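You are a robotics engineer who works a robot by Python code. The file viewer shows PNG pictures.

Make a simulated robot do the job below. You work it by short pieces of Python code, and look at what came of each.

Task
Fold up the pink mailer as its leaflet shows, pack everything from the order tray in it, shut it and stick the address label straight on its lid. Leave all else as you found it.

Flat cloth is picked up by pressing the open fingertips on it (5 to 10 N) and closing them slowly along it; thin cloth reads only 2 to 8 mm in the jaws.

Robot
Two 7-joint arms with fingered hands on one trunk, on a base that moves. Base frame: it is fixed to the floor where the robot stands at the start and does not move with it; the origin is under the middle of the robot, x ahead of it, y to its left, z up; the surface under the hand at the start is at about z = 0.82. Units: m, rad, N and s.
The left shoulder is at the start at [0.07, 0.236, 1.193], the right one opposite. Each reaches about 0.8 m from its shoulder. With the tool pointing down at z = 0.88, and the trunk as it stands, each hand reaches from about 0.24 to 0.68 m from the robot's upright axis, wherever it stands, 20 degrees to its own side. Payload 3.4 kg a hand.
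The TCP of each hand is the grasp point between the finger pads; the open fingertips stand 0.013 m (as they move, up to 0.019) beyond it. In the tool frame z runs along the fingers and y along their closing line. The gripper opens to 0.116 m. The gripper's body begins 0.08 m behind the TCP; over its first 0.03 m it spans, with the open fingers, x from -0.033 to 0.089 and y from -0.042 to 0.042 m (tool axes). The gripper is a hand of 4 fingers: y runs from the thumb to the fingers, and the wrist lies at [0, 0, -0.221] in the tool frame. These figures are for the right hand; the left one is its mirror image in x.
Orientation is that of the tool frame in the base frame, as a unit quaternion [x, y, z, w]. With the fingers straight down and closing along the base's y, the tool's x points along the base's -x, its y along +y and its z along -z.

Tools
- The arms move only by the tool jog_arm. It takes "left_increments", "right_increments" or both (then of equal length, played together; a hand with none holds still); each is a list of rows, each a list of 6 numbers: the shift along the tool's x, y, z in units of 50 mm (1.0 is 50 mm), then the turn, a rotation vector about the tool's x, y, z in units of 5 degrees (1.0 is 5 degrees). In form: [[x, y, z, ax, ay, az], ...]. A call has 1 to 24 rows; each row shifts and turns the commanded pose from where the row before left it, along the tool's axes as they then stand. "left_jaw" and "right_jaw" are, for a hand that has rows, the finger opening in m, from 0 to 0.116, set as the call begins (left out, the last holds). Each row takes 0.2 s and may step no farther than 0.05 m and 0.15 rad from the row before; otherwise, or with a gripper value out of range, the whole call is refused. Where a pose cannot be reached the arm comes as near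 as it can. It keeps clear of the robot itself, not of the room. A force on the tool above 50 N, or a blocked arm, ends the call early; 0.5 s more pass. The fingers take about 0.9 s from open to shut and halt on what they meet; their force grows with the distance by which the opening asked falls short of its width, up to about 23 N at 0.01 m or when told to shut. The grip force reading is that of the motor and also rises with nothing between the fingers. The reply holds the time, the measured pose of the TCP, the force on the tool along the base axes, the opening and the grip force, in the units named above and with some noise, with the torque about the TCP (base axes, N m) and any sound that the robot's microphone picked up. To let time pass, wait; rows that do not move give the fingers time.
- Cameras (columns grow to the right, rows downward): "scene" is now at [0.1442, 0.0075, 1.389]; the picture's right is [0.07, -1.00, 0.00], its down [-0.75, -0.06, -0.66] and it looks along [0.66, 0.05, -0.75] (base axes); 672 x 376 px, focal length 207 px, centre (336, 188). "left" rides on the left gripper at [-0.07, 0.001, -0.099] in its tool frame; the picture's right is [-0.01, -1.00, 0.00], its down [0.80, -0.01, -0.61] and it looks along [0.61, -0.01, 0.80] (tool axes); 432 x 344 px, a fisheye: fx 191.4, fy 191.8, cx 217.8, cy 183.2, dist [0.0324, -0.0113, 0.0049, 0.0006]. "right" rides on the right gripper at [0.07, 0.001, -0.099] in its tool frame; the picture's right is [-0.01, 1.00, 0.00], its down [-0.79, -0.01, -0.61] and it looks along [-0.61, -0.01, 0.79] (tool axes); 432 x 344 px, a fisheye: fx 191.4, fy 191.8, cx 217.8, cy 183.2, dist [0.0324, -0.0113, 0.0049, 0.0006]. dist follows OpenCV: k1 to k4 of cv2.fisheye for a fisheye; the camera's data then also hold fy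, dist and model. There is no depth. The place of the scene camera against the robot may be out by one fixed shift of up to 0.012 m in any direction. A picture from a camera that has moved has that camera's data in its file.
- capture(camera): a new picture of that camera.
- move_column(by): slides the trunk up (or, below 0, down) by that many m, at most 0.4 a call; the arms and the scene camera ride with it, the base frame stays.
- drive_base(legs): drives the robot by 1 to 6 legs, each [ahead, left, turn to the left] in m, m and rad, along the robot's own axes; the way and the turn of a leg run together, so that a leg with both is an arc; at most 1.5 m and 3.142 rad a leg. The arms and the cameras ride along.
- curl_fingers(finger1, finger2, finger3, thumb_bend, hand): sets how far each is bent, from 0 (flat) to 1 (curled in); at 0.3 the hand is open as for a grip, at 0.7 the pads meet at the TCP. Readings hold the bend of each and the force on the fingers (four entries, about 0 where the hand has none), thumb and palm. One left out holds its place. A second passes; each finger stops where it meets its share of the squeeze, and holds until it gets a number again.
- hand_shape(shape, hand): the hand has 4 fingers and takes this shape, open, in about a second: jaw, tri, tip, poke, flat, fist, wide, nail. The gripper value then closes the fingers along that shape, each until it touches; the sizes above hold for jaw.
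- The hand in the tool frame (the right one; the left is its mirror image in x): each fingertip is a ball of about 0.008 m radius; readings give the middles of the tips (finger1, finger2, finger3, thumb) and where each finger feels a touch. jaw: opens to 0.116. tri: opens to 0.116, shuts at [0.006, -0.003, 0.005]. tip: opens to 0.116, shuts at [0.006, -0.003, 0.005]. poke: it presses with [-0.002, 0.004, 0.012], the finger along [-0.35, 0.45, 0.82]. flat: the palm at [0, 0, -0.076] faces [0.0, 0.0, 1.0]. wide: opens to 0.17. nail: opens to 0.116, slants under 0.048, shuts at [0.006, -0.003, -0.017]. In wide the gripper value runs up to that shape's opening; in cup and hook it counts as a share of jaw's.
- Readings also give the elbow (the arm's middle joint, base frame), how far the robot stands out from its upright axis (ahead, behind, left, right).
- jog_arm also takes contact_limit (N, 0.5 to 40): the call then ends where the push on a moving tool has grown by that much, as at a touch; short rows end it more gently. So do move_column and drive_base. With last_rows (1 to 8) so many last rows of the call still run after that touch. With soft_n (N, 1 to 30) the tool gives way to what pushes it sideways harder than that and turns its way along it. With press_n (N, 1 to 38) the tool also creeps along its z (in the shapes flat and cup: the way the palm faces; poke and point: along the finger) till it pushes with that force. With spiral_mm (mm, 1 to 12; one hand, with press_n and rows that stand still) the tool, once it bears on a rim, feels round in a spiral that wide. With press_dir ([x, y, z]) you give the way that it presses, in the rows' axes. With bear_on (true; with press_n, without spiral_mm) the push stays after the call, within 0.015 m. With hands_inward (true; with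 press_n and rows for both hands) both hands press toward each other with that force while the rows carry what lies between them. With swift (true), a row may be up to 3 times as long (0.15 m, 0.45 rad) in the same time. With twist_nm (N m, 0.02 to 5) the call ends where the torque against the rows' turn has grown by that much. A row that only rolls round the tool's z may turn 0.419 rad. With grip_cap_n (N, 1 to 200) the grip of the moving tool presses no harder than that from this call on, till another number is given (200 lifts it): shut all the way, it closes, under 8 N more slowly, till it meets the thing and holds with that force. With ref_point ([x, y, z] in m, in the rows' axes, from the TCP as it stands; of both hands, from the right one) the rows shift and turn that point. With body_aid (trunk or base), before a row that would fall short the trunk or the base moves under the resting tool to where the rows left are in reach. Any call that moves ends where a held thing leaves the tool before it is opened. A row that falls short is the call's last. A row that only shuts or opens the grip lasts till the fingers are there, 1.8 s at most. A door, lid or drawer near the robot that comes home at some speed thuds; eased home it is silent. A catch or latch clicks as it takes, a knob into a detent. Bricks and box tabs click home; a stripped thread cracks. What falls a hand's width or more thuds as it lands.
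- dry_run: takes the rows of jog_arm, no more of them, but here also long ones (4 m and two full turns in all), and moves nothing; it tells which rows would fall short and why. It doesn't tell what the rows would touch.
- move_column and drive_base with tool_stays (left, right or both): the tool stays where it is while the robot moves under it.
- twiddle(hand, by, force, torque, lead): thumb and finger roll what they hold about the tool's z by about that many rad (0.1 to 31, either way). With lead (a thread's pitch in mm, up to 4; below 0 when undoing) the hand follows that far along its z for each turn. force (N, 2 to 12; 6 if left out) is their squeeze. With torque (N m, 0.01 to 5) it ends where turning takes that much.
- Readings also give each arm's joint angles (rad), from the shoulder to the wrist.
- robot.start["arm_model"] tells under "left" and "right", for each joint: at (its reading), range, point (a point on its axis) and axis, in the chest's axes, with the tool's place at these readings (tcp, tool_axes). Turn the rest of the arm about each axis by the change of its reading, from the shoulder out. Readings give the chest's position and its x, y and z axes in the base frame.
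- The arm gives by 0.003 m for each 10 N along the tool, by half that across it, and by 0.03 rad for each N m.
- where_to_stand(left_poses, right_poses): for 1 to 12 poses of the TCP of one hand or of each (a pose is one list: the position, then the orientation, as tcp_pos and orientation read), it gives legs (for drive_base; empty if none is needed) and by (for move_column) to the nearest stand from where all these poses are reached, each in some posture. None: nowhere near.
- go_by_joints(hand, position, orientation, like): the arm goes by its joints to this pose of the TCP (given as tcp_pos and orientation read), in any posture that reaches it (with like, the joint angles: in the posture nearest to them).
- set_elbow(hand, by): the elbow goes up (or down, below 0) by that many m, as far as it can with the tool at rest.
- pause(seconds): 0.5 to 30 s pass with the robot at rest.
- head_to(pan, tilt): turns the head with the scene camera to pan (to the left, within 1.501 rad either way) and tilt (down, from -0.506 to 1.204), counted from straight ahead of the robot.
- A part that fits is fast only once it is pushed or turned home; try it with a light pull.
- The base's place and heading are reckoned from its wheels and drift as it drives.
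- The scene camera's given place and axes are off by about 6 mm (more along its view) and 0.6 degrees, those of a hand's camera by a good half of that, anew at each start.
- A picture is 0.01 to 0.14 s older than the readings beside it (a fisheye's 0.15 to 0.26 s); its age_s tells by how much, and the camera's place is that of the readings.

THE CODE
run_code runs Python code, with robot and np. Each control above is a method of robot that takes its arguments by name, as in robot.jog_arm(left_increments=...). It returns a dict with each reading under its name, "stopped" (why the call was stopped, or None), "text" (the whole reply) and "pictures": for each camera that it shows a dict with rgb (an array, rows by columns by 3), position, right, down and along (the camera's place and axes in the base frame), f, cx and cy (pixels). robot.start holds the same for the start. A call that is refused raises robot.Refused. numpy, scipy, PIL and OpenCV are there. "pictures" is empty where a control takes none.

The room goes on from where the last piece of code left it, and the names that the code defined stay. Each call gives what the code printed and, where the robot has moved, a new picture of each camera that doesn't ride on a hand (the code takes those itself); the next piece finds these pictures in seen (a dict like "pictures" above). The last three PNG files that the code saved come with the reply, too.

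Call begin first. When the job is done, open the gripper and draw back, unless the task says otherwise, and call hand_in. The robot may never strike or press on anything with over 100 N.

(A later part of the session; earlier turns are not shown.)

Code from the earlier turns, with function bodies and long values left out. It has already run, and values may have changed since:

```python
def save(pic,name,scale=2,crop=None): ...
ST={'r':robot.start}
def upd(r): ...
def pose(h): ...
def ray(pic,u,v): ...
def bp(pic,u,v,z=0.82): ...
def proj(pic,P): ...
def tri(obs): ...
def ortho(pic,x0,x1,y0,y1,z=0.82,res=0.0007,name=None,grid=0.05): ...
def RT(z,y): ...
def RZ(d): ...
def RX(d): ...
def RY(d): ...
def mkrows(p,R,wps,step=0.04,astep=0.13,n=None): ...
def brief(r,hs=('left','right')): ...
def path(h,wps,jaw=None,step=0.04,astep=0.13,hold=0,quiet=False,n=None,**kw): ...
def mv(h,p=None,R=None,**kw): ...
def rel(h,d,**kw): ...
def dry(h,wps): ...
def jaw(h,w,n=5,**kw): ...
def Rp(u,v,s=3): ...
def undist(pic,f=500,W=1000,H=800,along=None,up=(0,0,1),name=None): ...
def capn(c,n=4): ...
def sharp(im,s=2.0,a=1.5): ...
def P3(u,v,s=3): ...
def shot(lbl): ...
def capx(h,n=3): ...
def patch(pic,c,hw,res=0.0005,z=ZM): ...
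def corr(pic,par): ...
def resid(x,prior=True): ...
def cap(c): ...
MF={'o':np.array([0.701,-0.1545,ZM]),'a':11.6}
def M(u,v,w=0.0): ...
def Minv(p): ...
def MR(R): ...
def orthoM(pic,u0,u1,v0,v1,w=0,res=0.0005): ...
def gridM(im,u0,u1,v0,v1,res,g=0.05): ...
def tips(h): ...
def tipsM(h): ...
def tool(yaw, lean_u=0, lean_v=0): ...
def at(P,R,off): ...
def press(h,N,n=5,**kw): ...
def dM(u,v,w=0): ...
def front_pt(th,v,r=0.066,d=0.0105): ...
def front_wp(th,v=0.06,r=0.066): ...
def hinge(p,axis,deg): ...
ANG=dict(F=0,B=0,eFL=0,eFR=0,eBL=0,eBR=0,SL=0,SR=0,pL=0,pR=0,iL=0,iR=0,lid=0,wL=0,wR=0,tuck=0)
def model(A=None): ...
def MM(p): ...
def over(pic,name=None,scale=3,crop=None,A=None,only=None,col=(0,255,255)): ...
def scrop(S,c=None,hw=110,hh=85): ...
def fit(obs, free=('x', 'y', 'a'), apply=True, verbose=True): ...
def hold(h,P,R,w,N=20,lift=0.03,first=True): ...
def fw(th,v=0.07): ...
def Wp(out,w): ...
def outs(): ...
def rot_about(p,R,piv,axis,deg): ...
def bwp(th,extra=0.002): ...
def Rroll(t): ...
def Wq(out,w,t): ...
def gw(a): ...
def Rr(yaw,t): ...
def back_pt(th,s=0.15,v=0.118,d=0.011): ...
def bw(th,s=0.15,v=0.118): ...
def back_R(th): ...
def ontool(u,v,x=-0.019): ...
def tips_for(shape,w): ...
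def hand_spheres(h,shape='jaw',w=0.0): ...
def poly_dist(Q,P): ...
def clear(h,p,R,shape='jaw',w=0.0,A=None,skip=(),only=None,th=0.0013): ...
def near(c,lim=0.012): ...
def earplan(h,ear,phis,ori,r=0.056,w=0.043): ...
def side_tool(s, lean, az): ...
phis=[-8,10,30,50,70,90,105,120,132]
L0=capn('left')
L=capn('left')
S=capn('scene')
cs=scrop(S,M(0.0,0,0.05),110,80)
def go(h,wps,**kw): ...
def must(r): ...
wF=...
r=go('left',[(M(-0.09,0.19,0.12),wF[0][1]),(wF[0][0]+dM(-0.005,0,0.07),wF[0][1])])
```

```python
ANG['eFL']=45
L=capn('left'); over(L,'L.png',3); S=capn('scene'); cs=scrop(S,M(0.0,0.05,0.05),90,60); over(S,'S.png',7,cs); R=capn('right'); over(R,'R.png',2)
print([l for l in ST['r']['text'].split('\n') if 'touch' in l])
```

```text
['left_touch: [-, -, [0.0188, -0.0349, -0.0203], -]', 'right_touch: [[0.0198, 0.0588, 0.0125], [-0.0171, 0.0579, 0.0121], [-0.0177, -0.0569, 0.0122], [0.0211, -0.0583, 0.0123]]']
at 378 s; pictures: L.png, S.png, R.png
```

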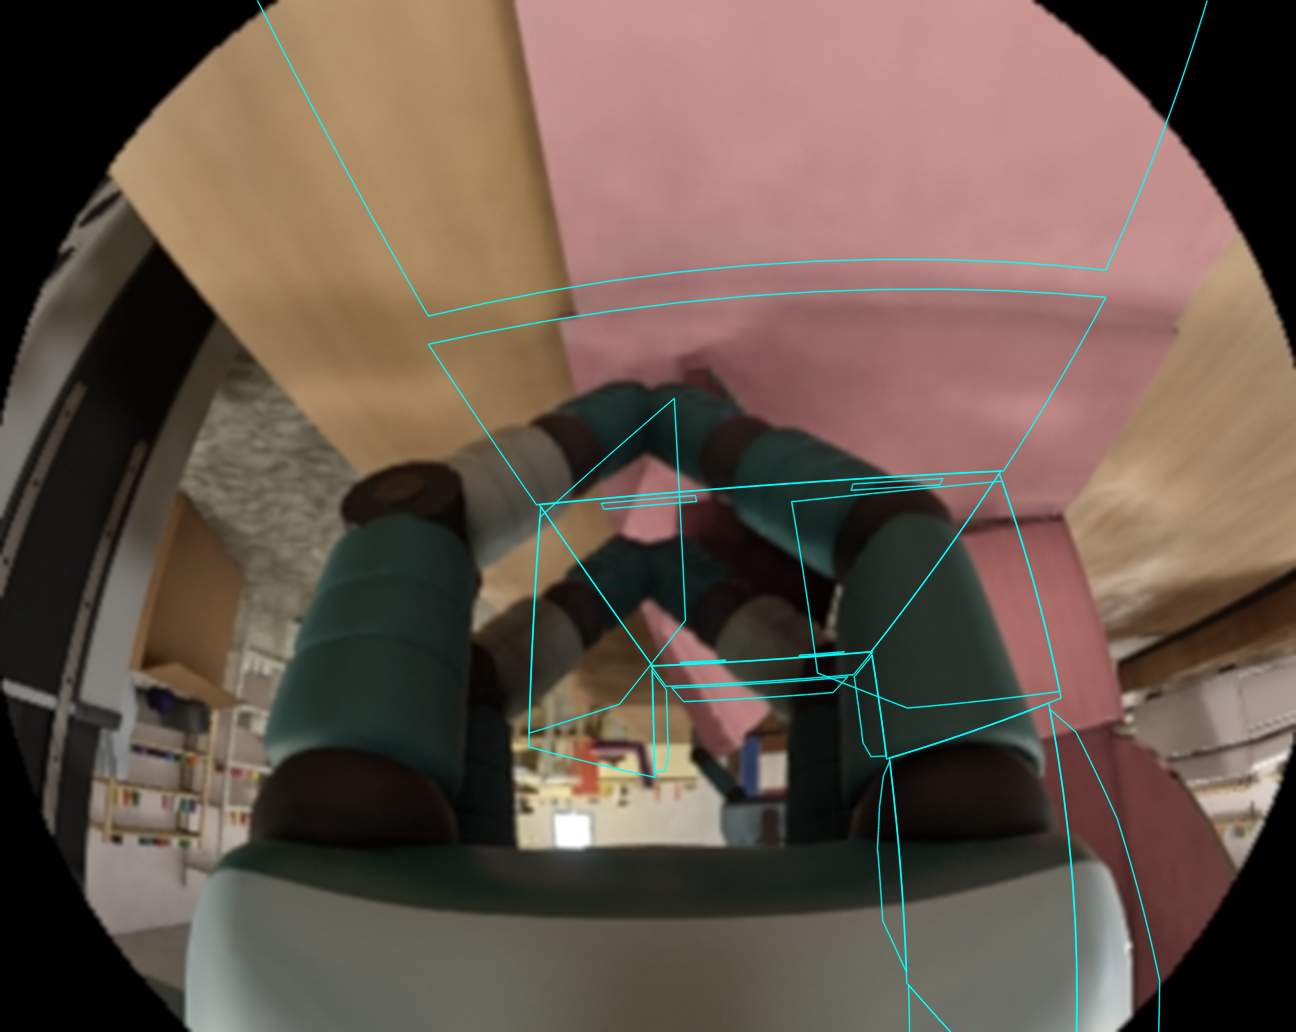

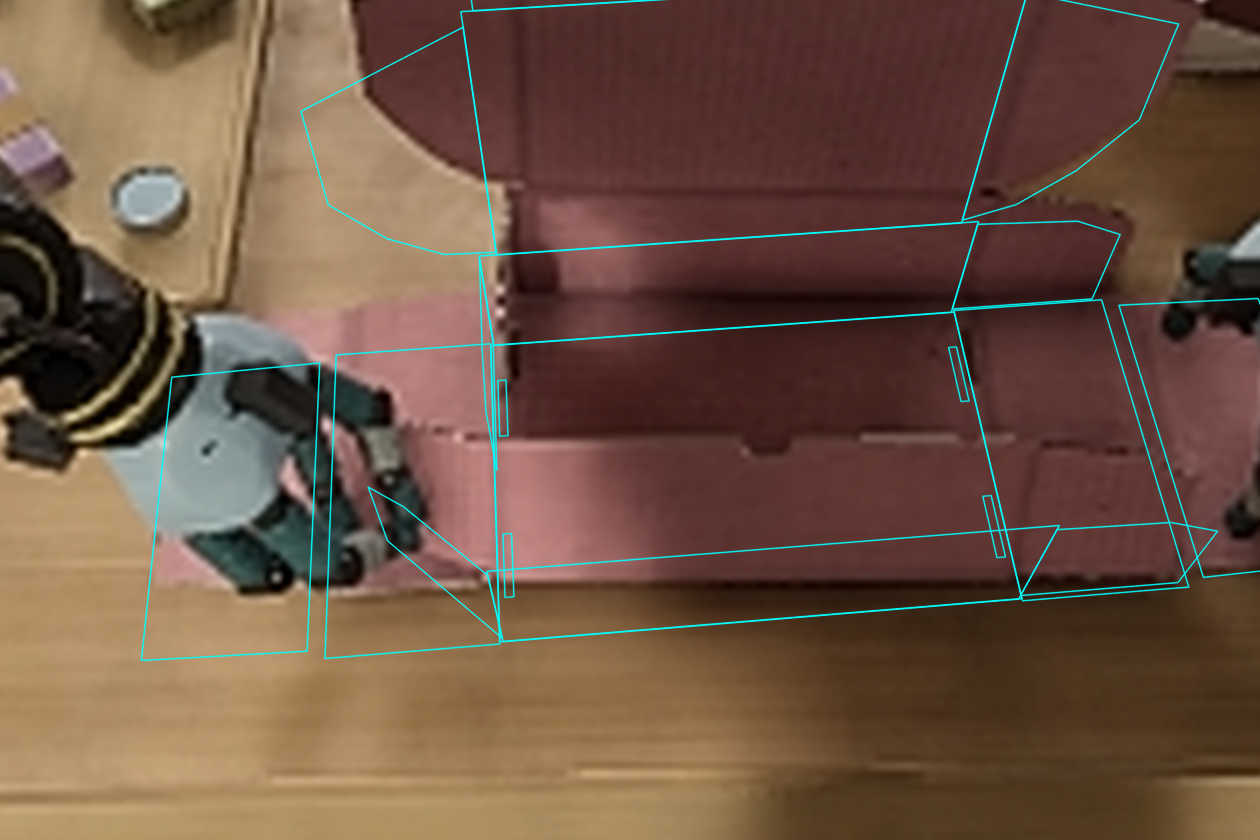

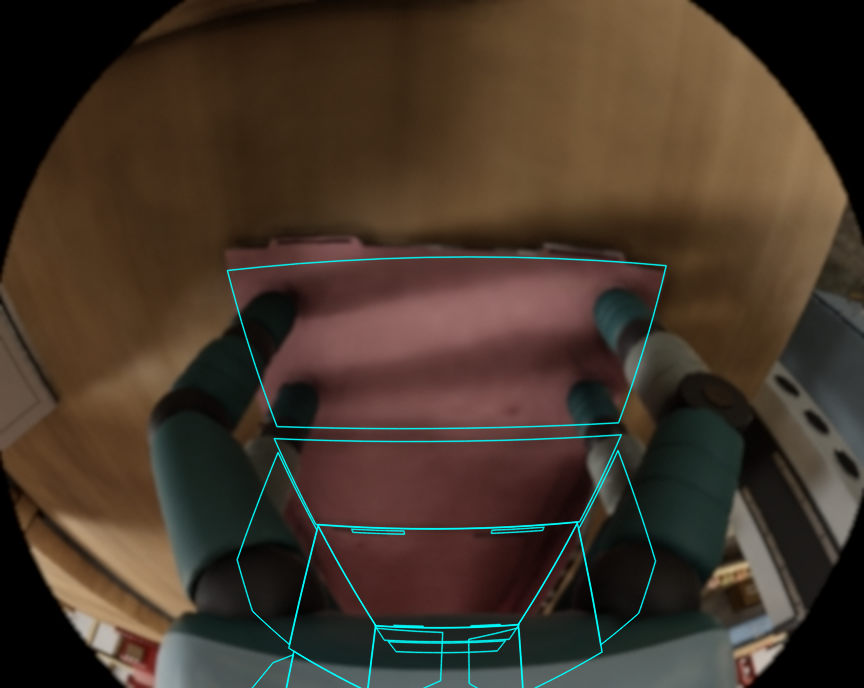

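```python
r=go('left',[(pose('left')[0]+dM(-0.03,0.015,0.005),None),(pose('left')[0]+dM(-0.04,0.02,0.09),None)],step=0.015)
r=go('left',[(M(-0.03,0.08,0.13),tool(86,0,-3))],jaw=0.09)
ANG['eFL']=0; MF['a']-=4; MF['o']+=[0.017,0,0]
L=capn('left'); over(L,'L.png',3); S=capn('scene'); cs=scrop(S,M(0.0,0,0.05),110,80); over(S,'S.png',5,cs);
```

```text
t=381.1 
 L p=[0.6096 0.0163 0.9467] z=[-0.01 -0.47 -0.88] y=[-1.    0.03 -0.  ] F=[-1.4  0.1  0.3] w=0.0002 gf=22.9 ff=[0.0, 0.0, 0.0, 0.0, 0.1, 0.0]
  >> left joints allow a turn about the tool's z of: [3.84, -2.094]
t=382.5 
 L p=[ 0.6638 -0.0932  0.9519] z=[ 0.01 -0.05 -1.  ] y=[-1.   -0.07 -0.  ] F=[-1.   0.2 -1.2] w=0.0900 gf=0.0 ff=[0.1, 0.0, 0.1, 0.1, 0.0, 0.0]
  >> left joints allow a turn about the tool's z of: [4.363, -1.745]
at 382 s; pictures: scene, L.png, S.png
```

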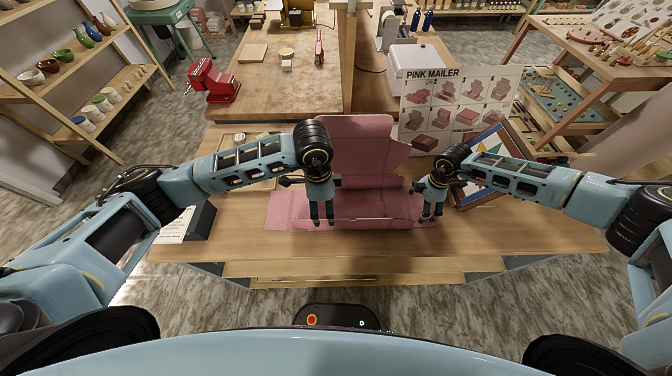

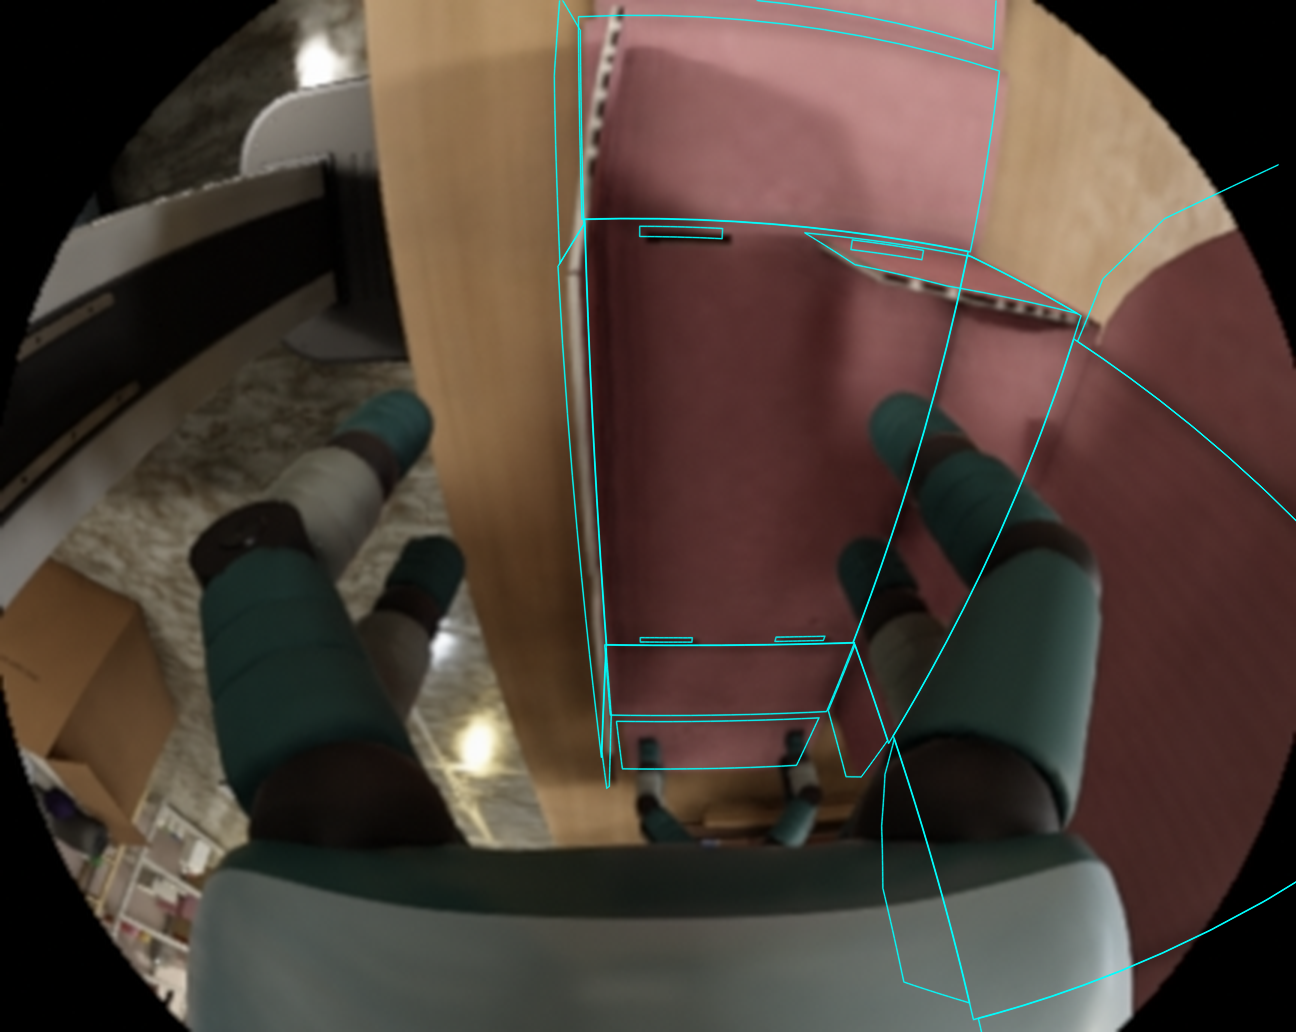

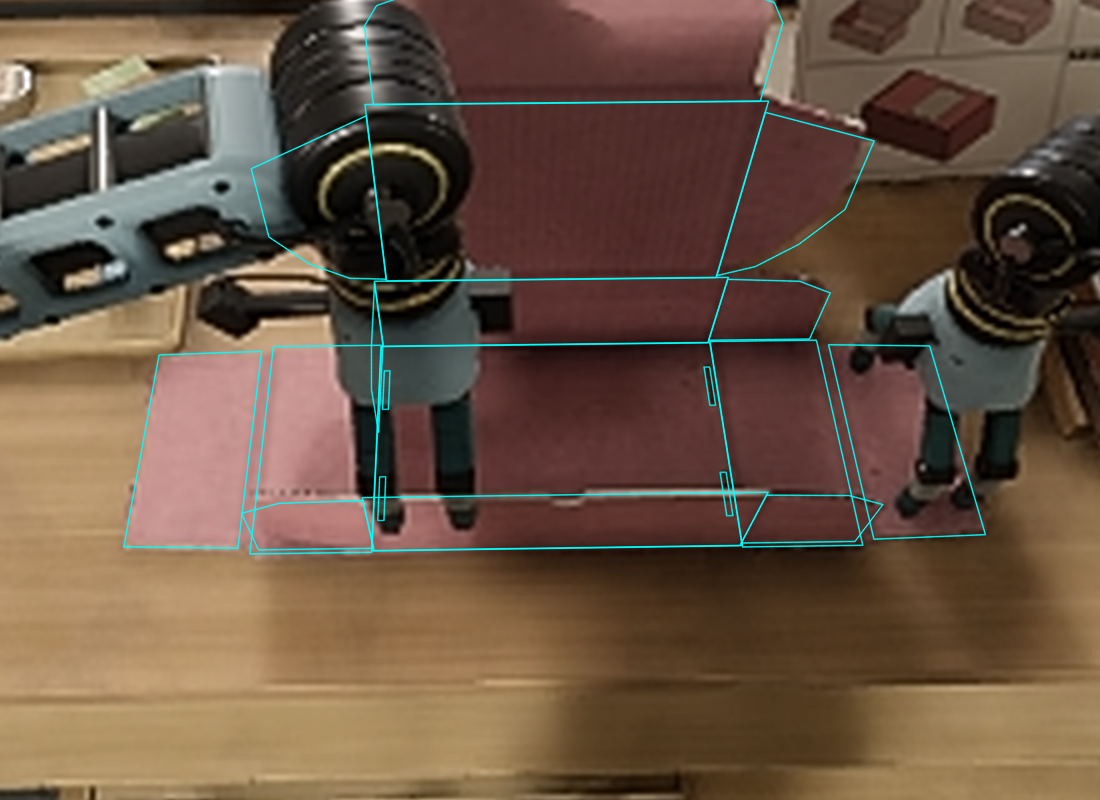

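```python
fit([(L,'slotL-1','c',689,237),(L,'slotR-1','c',668,643),(L,'slotR1','c',800,641),(L,'SL',2,1003,78),(L,'F',1,574,272),(L,'F',(1,2),590,520),(L,'B',1,1088,322),(L,'eBL',(3,4),960,296),(L,'eBL',3,880,277),(L,'eFL',(3,4),598,120),(S,'iR',1,987,535,5,cs[0],cs[1])],('x','y','a','F','B','eBL','eFL'))
def ear_pinch(ear,ph,yaw0,r=0.047,w=0.047):
    s=1 if ear[2]=='L' else -1; q=-1; t=np.radians(ph)
    c=np.array([-0.0765,s*0.1155,w])+r*np.array([-q*np.sin(t),s*np.cos(t),0])
    return (MM(c),tool(yaw0-s*ph))
ph0=ANG['eFL']
for ph in (ph0,50,90,103): print(ph,near(clear('left',*ear_pinch('eFL',ph,90),A={'eFL':ph},skip=('eFL',)),0.02))
p,Q=ear_pinch('eFL',ph0,90)
r=go('left',[(p+[0,0,0.08],Q)],jaw=0.03)
must(go('left',[(p,Q)],contact_limit=3))
r=jaw('left',0.0,n=6,grip_cap_n=6)
for seg in (np.linspace(ph0,55,6)[1:],np.linspace(55,103,7)[1:]):
    r=must(go('left',[ear_pinch('eFL',t,90) for t in seg],hold=2,contact_limit=6)); print(r['left_moment'])
ANG['eFL']=103
L=capn('left'); over(L,'L.png',3); S=capn('scene'); cs=scrop(S,M(0.0,0,0.05),110,80); over(S,'S.png',5,cs);
```

```text
fit {'x': 1.9, 'y': -1.7, 'a': -0.3, 'F': 1.6, 'B': 9.3, 'eBL': 1.4, 'eFL': 8.6} err mm [0.9, 1.2, 0.5, 0.6, 0.6, 0.5, 10.7, 0.7, 8.2, 0.0, 0.7] 
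  {'o': array([ 0.7243, -0.1666,  0.8215]), 'a': np.float64(3.7100547945390123)} {'F': 92.6, 'B': 97.2, 'eBL': 91.4, 'eFL': 8.6}
8.624045046639305 {'F': (0.0183, 'tip')}
50 {'wL': (0.011, 'cam'), 'F': (0.0181, 'tip'), 'eBL': (0.0183, 'dist')}
90 {'wL': (-0.0081, 'cam'), 'lid': (-0.0043, 'cam'), 'eBL': (0.0023, 'tip'), 'F': (0.0127, 'dist'), 'tuck': (0.0169, 'wrist')}
103 {'lid': (-0.0027, 'cam'), 'eBL': (-0.0021, 'dist'), 'F': (0.0043, 'dist'), 'wL': (0.0058, 'cam'), 'tuck': (0.0172, 'wrist')}
t=383.7 
 L p=[ 0.6435 -0.0077  0.9471] z=[ 0.   -0.01 -1.  ] y=[-1.    0.09 -0.  ] F=[-0.4 -0.4 -0.1] w=0.0315 gf=0.9 ff=[0.0, 0.0, 0.0, 0.0, 0.1, 0.0]
  >> left joints allow a turn about the tool's z of: [4.189, -2.094]
t=387.3 
 L p=[ 0.6449 -0.0098  0.8707] z=[-0. -0. -1.] y=[-1.    0.08  0.  ] F=[0.2 0.4 0.3] w=0.0293 gf=0.1 ff=[0.0, 0.0, 0.1, 0.0, 0.1, 0.0]
  >> left joints allow a turn about the tool's z of: [4.189, -2.443]
t=390.1 
 L p=[ 0.645  -0.0097  0.8706] z=[ 0.  0. -1.] y=[-1.    0.09  0.  ] F=[-1.6  0.3  0.2] w=0.0000 gf=5.8 ff=[5.3, 5.3, 2.7, 0.0, 6.5, 0.0]
  >> left joints allow a turn about the tool's z of: [4.189, -2.443]
t=393.1 STOPPED: stopped in row 12 (left hand): the force on the tool changed by as much as was asked; the commanded pose now lies on the row's line, as far along as the tool got 
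 L p=[ 0.6766 -0.0257  0.8667] z=[-0.01 -0.   -1.  ] y=[-0.63  0.78  0.  ] F=[-1.6  1.2  0.9] w=0.0000 gf=5.8 ff=[6.0, 5.2, 3.5, 0.0, 6.1, 0.0]
  >> left joints allow a turn about the tool's z of: [3.316, -3.316]
  >> stopped in row 12 (left hand): the force on the tool changed by as much as was asked; the commanded pose now lies on the row's line, as far along as the tool got
Traceback (most recent call last):
  File "code50", line 14, in <module>
    r=must(go('left',[ear_pinch('eFL',t,90) for t in seg],hold=2,contact_limit=6)); print(r['left_moment'])
  File "code46", line 15, in must
    if r['stopped']: raise RuntimeError('stopped: '+str(r['stopped']))
                     ^^^^^^^^^^^^^^^^^^^^^^^^^^^^^^^^^^^^^^^^^^^^^^^^^
RuntimeError: stopped: stopped in row 12 (left hand): the force on the tool changed by as much as was asked; the commanded pose now lies on the row's line, as far along as the tool got
at 393 s; pictures: scene
```

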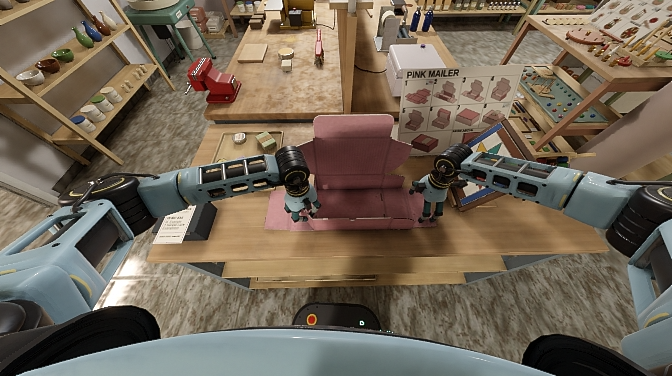

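```python
fit([(L,'B',1,1088,322)],('B',)); fit([(L,'eBL',(3,4),960,296),(L,'eBL',(3,4),900,282)],('eBL',))
over(L,'L0.png',3,(150,0,432,200))
r=upd(robot.pause(seconds=0.6)); brief(r,('left',)); print(r['left_moment'])
ANG['eFL']=50
L=capn('left'); over(L,'L.png',3); S=capn('scene'); cs=scrop(S,M(0.0,0.05,0.05),90,60); over(S,'S.png',7,cs);
```

```text
fit {'B': -10.6} err mm [0.7] 
  {'o': array([ 0.7243, -0.1666,  0.8215]), 'a': np.float64(3.7100547945390123)} {'B': 86.5}
fit {'eBL': -1.9} err mm [0.6, 0.4] 
  {'o': array([ 0.7243, -0.1666,  0.8215]), 'a': np.float64(3.7100547945390123)} {'eBL': 89.4}
t=393.7 
 L p=[ 0.6765 -0.0257  0.8667] z=[-0.01 -0.   -1.  ] y=[-0.63  0.78  0.  ] F=[-1.7  0.3 -0.2] w=0.0000 gf=6.5 ff=[5.8, 5.2, 3.6, 0.0, 6.0, 0.1]
[-0.03, 0.07, 0.0]
at 394 s; pictures: scene, L0.png, L.png, S.png
```

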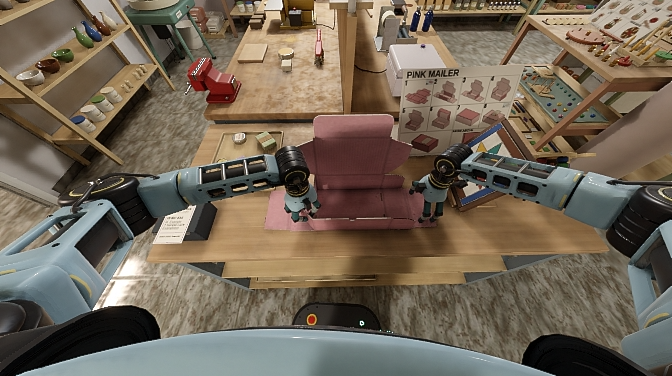

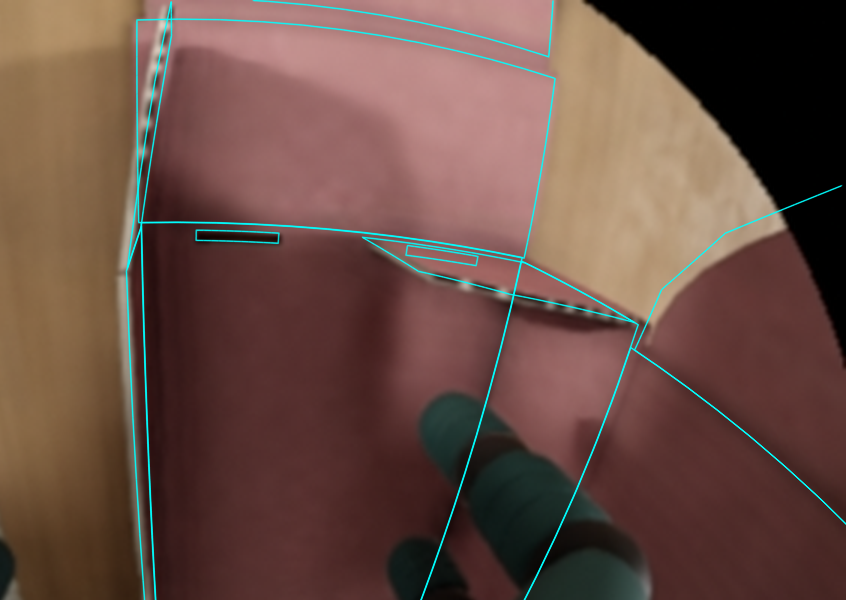

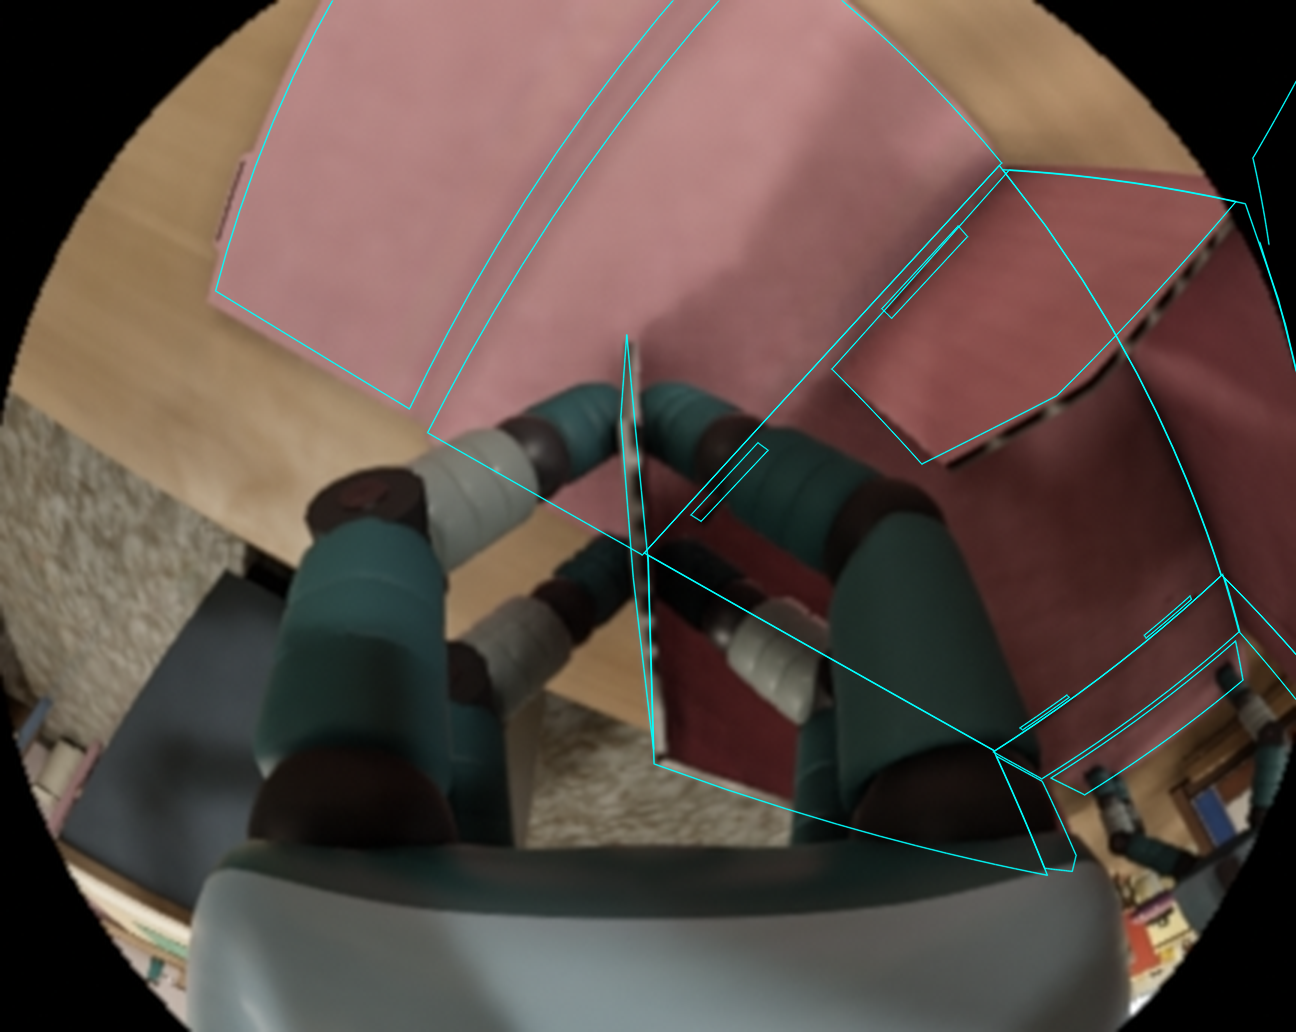

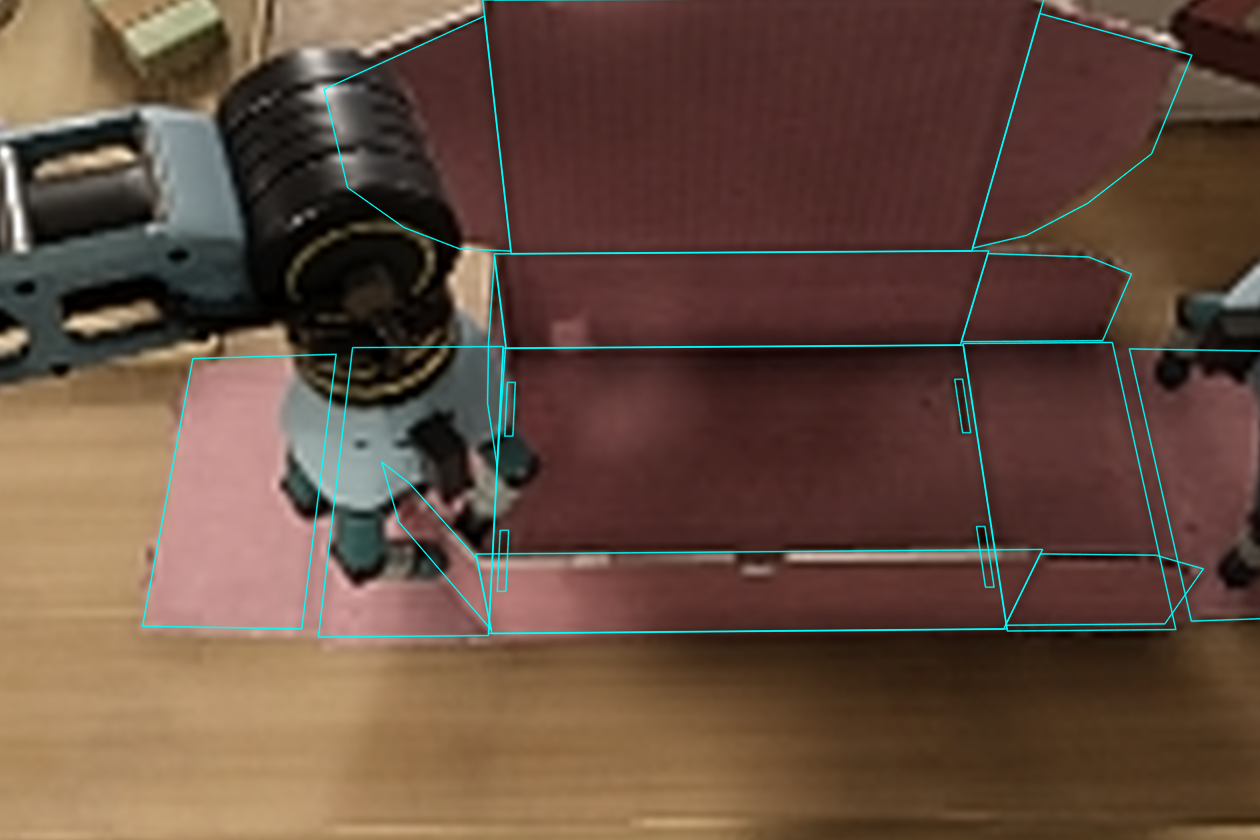

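```python
for ph in (70,90,102): print(ph,near(clear('left',*ear_pinch('eFL',ph,90,w=0.051),A={'eFL':ph},skip=('eFL',)),0.02))
r=must(go('left',[ear_pinch('eFL',t,90,w=0.051) for t in np.linspace(50,102,9)],hold=2,contact_limit=8)); print(r['left_moment'])
ANG['eFL']=102
L0=capn('left'); over(L0,'L0.png',2)
r=must(go('left',[ear_pinch('eFL',t,90,w=0.051) for t in np.linspace(102,72,5)[1:]],contact_limit=8))
r=jaw('left',0.025,n=3,grip_cap_n=200)
r=go('left',[(pose('left')[0]+[0,0,0.06],None)])
ANG['eFL']=70
L=capn('left'); over(L,'L.png',3);
```

```text
70 {'eBL': (0.0048, 'dist'), 'wL': (0.0156, 'cam'), 'F': (0.0179, 'tip')}
90 {'eBL': (0.0094, 'tip'), 'F': (0.0129, 'dist'), 'wL': (0.0192, 'cam')}
102 {'F': (0.0054, 'dist'), 'eBL': (0.0059, 'dist')}
t=396.4 
 L p=[ 0.6872 -0.0631  0.8722] z=[-0.01  0.   -1.  ] y=[0.14 0.99 0.  ] F=[-1.1  1.2 -1.1] w=0.0000 gf=5.6 ff=[5.8, 5.1, 3.0, 0.1, 6.2, 0.0]
  >> left joints allow a turn about the tool's z of: [2.618, -4.014]
[-0.01, 0.0, -0.07]
t=398.5 
 L p=[ 0.6855 -0.04    0.8729] z=[ 0.01 -0.   -1.  ] y=[-0.37  0.93 -0.01] F=[-1.6  1.2  0. ] w=0.0000 gf=6.2 ff=[5.5, 5.6, 2.8, 0.0, 6.5, 0.0]
  >> left joints allow a turn about the tool's z of: [3.142, -3.491]
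t=400.5 
 L p=[ 0.6859 -0.0399  0.8731] z=[ 0.01 -0.   -1.  ] y=[-0.37  0.93 -0.01] F=[-0.5  0.1  0. ] w=0.0255 gf=0.0 ff=[0.0, 0.0, 0.1, 0.1, 0.0, 0.0]
  >> left joints allow a turn about the tool's z of: [3.142, -3.491]
t=401.5 
 L p=[ 0.6867 -0.0396  0.9325] z=[ 0.01 -0.   -1.  ] y=[-0.37  0.93 -0.  ] F=[ 0.1  0.4 -0.1] w=0.0254 gf=0.0 ff=[0.1, 0.0, 0.0, 0.1, 0.1, 0.0]
  >> left joints allow a turn about the tool's z of: [2.967, -3.316]
at 402 s; pictures: scene, L0.png, L.png
```

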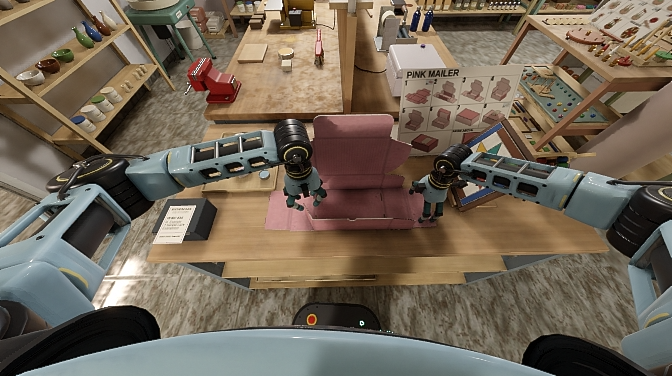

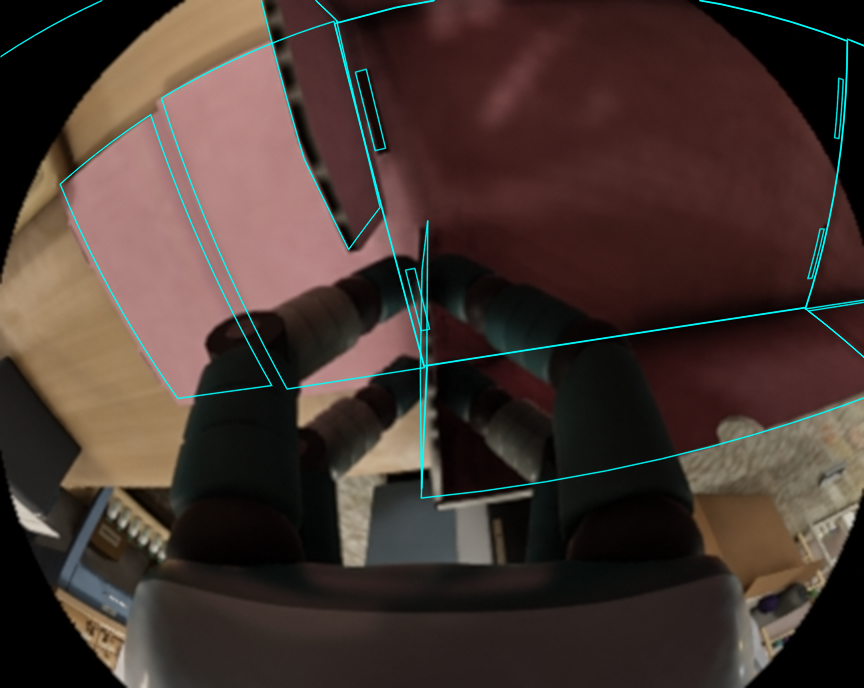

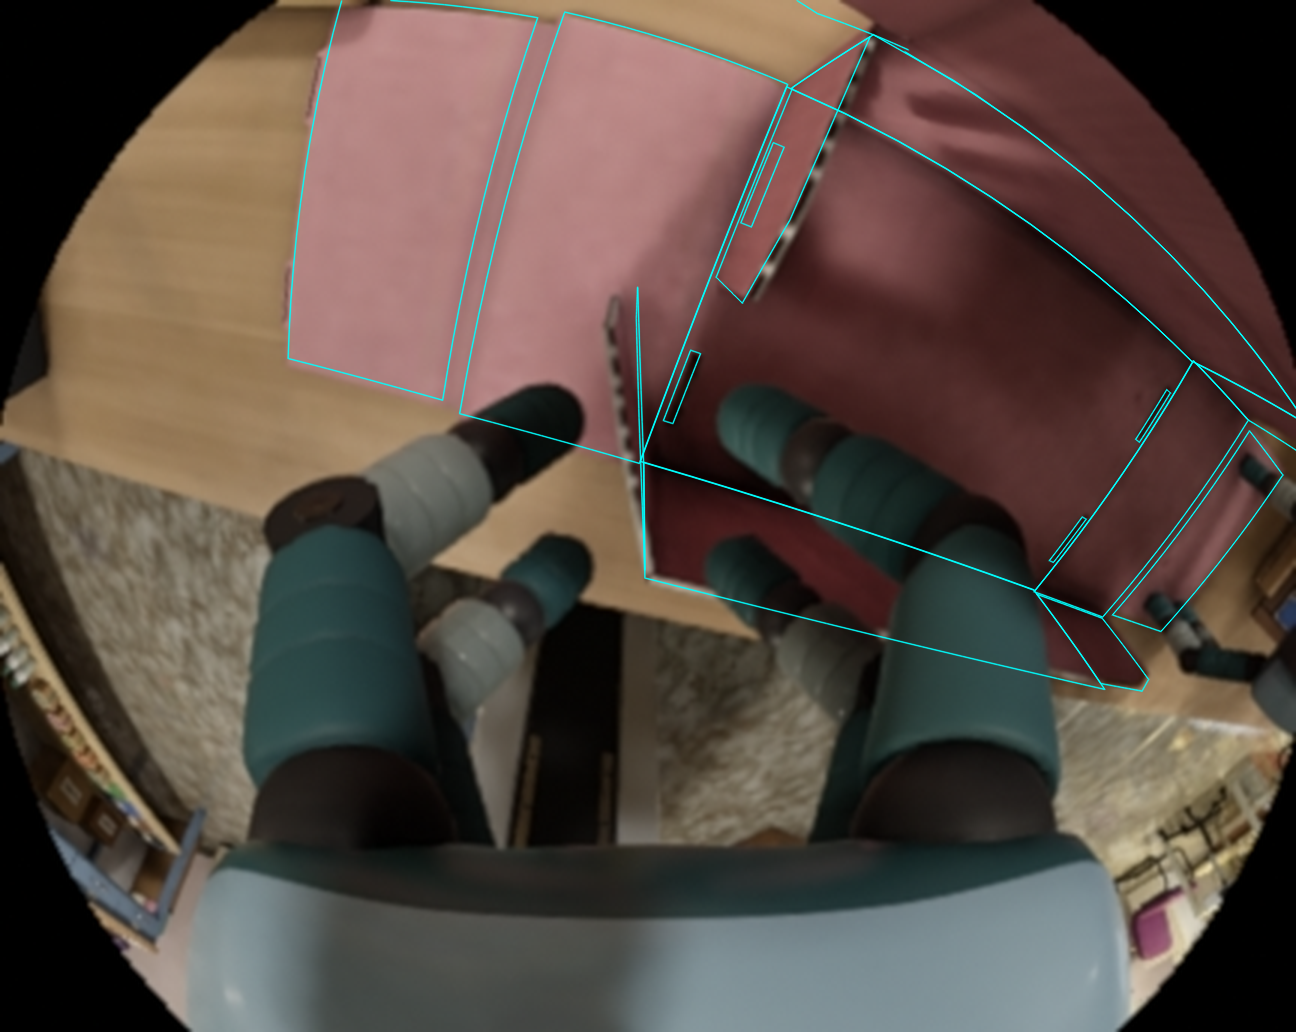

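```python
fit([(L,'eFL',(3,4),617,385),(L,'eFL',(3,4),609,340)],('eFL',))
phis2=[48,70,90,105,120,134]
wF=earplan('left','eFL',phis2,lambda ph: side_tool(1,45,np.interp(ph,[48,90,134],[20,0,-15])),r=0.057,w=0.044)
r=go('left',[(pose('left')[0]+dM(0,0.05,0.02),None),(wF[0][0]+dM(-0.005,0.03,0.05),wF[0][1])],jaw=0.0); print(r['left_elbow'])
must(go('left',[wF[0]],contact_limit=3))
for seg in (wF[1:3],wF[3:]):
    must(go('left',seg,step=0.008,astep=0.08,hold=2,contact_limit=8))
r=go('left',[wF[3],(wF[2][0]+dM(0,0.025,0.01),wF[2][1])],step=0.015)
ANG['eFL']=90
r=go('left',[(M(-0.02,0.19,0.12),None),(M(-0.03,0.12,0.115),tool(25))],jaw=0.09)
L=capn('left'); over(L,'L.png',3);
```

```text
fit {'eFL': -5.4} err mm [0.2, 0.1] 
  {'o': array([ 0.7243, -0.1666,  0.8215]), 'a': np.float64(3.7100547945390123)} {'eFL': 64.6}
eFL 48 d=0.011 tip [-0.049  0.178  0.034] {'SL': (0.0078, 'tip')}
eFL 70 d=0.011 tip [-0.03   0.162  0.034] {'SL': (0.0078, 'tip')}
eFL 90 d=0.010 tip [-0.02   0.143  0.034] {'SL': (0.0078, 'tip'), 'eBL': (0.0101, 'dist')}
eFL 105 d=0.012 tip [-0.018  0.13   0.034] {'eBL': (-0.0029, 'dist'), 'SL': (0.0078, 'tip')}
eFL 120 d=0.014 tip [-0.018  0.116  0.034] {'eBL': (-0.0088, 'dist'), 'SL': (0.0078, 'tip'), 'base': (0.009, 'tip')}
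eFL 134 d=0.016 tip [-0.021  0.104  0.034] {'eBL': (-0.0079, 'dist'), 'base': (0.0078, 'tip'), 'SL': (0.0081, 'tip'), 'F': (0.01, 'dist')}
t=405.5 
 L p=[0.6563 0.0389 0.9066] z=[ 0.28 -0.65 -0.71] y=[-0.92 -0.4  -0.  ] F=[ 0.6 -0.1  0. ] w=0.0001 gf=23.2 ff=[0.1, 0.0, 0.0, 0.0, 0.1, 0.0]
  >> left joints allow a turn about the tool's z of: [3.84, -2.094]
[0.3875, 0.3575, 1.2003]
t=408.3 
 L p=[0.6631 0.0064 0.8554] z=[ 0.28 -0.65 -0.71] y=[-0.92 -0.4  -0.  ] F=[-0.4  0.2 -0.6] w=0.0001 gf=23.4 ff=[0.0, 0.0, 0.0, 0.1, 0.0, 0.1]
  >> left joints allow a turn about the tool's z of: [3.84, -2.094]
t=411.1 
 L p=[ 0.6964 -0.0254  0.8559] z=[ 0.05 -0.71 -0.7 ] y=[-1.   -0.07  0.  ] F=[ 0.1  0.8 -0.4] w=0.0001 gf=23.3 ff=[0.0, 0.0, 0.1, 0.0, 0.0, 0.1]
  >> left joints allow a turn about the tool's z of: [3.316, -2.618]
t=413.7 
 L p=[ 0.6971 -0.0636  0.8557] z=[-0.14 -0.69 -0.71] y=[-0.98  0.2  -0.  ] F=[-0.1  1.2 -0.2] w=0.0001 gf=23.3 ff=[0.0, 0.0, 0.1, 0.0, 0.0, 0.0]
  >> left joints allow a turn about the tool's z of: [3.142, -2.793]
t=415.3 
 L p=[0.6917 0.     0.8653] z=[ 0.04 -0.7  -0.71] y=[-1.   -0.06  0.  ] F=[ 0.1 -0.7  0.3] w=0.0001 gf=22.5 ff=[0.1, 0.0, 0.0, 0.0, 0.1, 0.0]
  >> left joints allow a turn about the tool's z of: [3.316, -2.793]
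t=418.5 
 L p=[ 0.6877 -0.0501  0.9363] z=[ 0. -0. -1.] y=[-0.48  0.88 -0.  ] F=[0.1 0.3 0.1] w=0.0904 gf=0.0 ff=[0.0, 0.0, 0.1, 0.0, 0.0, 0.1]
  >> left joints allow a turn about the tool's z of: [3.142, -3.142]
at 418 s; pictures: scene, L.png
```

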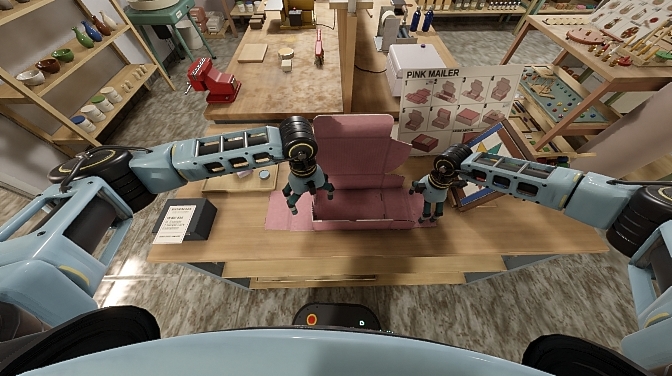

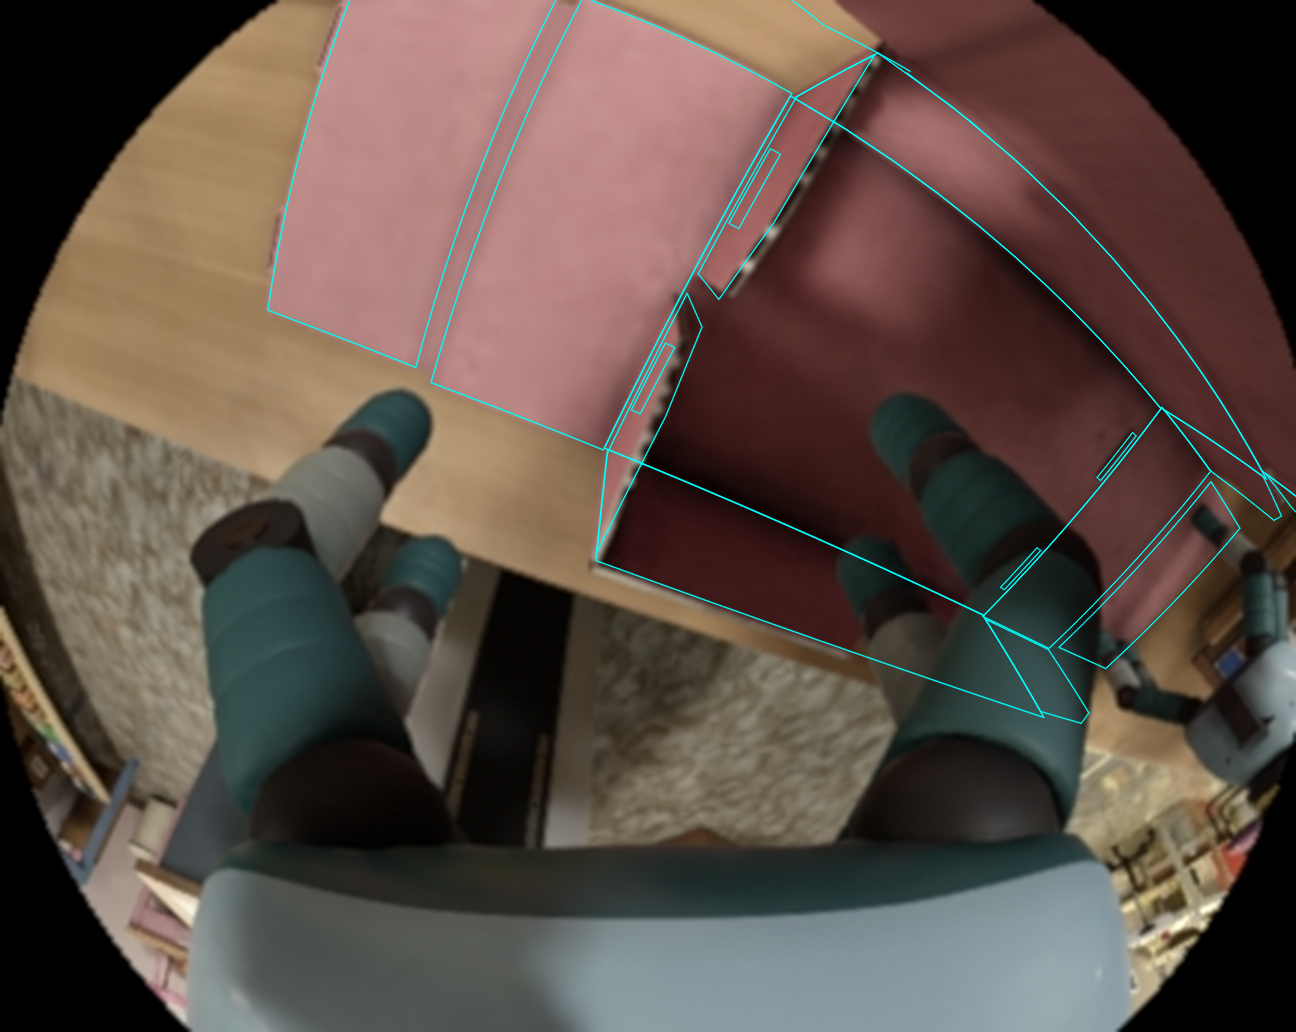

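```python
fit([(L,'eFL',(3,4),660,405),(L,'eFL',(3,4),640,460)],('eFL',))
wF=earplan('left','eFL',[70,90,105,120,132,140],lambda ph: side_tool(1,45,np.interp(ph,[48,90,134],[20,0,-15])),r=0.057,w=0.044)
r=go('left',[(M(-0.03,0.17,0.12),None),(wF[0][0]+dM(-0.005,0.03,0.05),wF[0][1])],jaw=0.0,quiet=True)
must(go('left',[wF[0]],contact_limit=3,quiet=True))
must(go('left',wF[1:],step=0.008,astep=0.08,hold=2,contact_limit=8))
r=go('left',[wF[3],(wF[1][0]+dM(0,0.025,0.01),wF[1][1])],step=0.015,quiet=True)
ANG['eFL']=90
r=go('left',[(M(-0.02,0.19,0.12),None),(M(-0.03,0.12,0.115),tool(25))],jaw=0.09,quiet=True)
L=capn('left'); over(L,'L.png',3,(100,0,432,260));
r=go('left',[(M(-0.02,0.243,0.10),tool(90))],quiet=True)
hold('left',M(0.0,0.240),tool(90),0.09,30,first=False)
r=rel('right',[0,0,0.10],quiet=True)
r=go('right',[(M(-0.03,-0.14,0.125),tool(120))])
R=capn('right'); over(R,'R.png',3);
```

```text
fit {'eFL': -2.4} err mm [0.5, 0.7] 
  {'o': array([ 0.7243, -0.1666,  0.8215]), 'a': np.float64(3.7100547945390123)} {'eFL': 87.6}
eFL 70 d=0.011 tip [-0.03   0.162  0.034] {'SL': (0.0078, 'tip')}
eFL 90 d=0.010 tip [-0.02   0.143  0.034] {'SL': (0.0078, 'tip'), 'eBL': (0.0101, 'dist')}
eFL 105 d=0.012 tip [-0.018  0.13   0.034] {'eBL': (-0.0029, 'dist'), 'SL': (0.0078, 'tip')}
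eFL 120 d=0.014 tip [-0.018  0.116  0.034] {'eBL': (-0.0088, 'dist'), 'SL': (0.0078, 'tip'), 'base': (0.009, 'tip')}
eFL 132 d=0.015 tip [-0.021  0.105  0.034] {'eBL': (-0.006, 'dist'), 'base': (0.0078, 'tip'), 'SL': (0.0079, 'tip'), 'F': (0.0107, 'dist')}
eFL 140 d=0.016 tip [-0.024  0.099  0.034] {'eBL': (-0.0105, 'dist'), 'F': (0.007, 'dist'), 'base': (0.0078, 'tip'), 'SL': (0.0094, 'tip')}
t=428.3 
 L p=[ 0.6942 -0.0697  0.856 ] z=[-0.14 -0.69 -0.71] y=[-0.98  0.19  0.  ] F=[0.  1.3 0.3] w=0.0001 gf=22.9 ff=[0.0, 0.1, 0.2, 0.0, 0.0, 0.1]
  >> left joints allow a turn about the tool's z of: [3.142, -3.491]
t=440.3 
 L p=[0.7093 0.0723 0.8342] z=[ 0.  0. -1.] y=[-1.   -0.06 -0.  ] F=[-1.3  4.4 29.4] w=0.0886 gf=0.1 ff=[11.7, 5.2, 8.9, 0.0, 3.9, 0.0]
  >> left joints allow a turn about the tool's z of: [4.014, -2.094]
[[-0.0529  0.258   0.0078]
 [-0.0537  0.22    0.0083]
 [ 0.0538  0.2209  0.0085]
 [ 0.0539  0.258   0.0101]]
t=443.6 
 R p=[ 0.7029 -0.3083  0.9458] z=[-0.   -0.01 -1.  ] y=[-0.84 -0.55  0.01] F=[0.4 0.1 0.5] w=0.0893 gf=0.0 ff=[0.0, 0.0, 0.0, 0.0, 0.0, 0.0]
  >> right joints allow a turn about the tool's z of: [2.443, -3.491]
at 444 s; pictures: scene, L.png, R.png
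```

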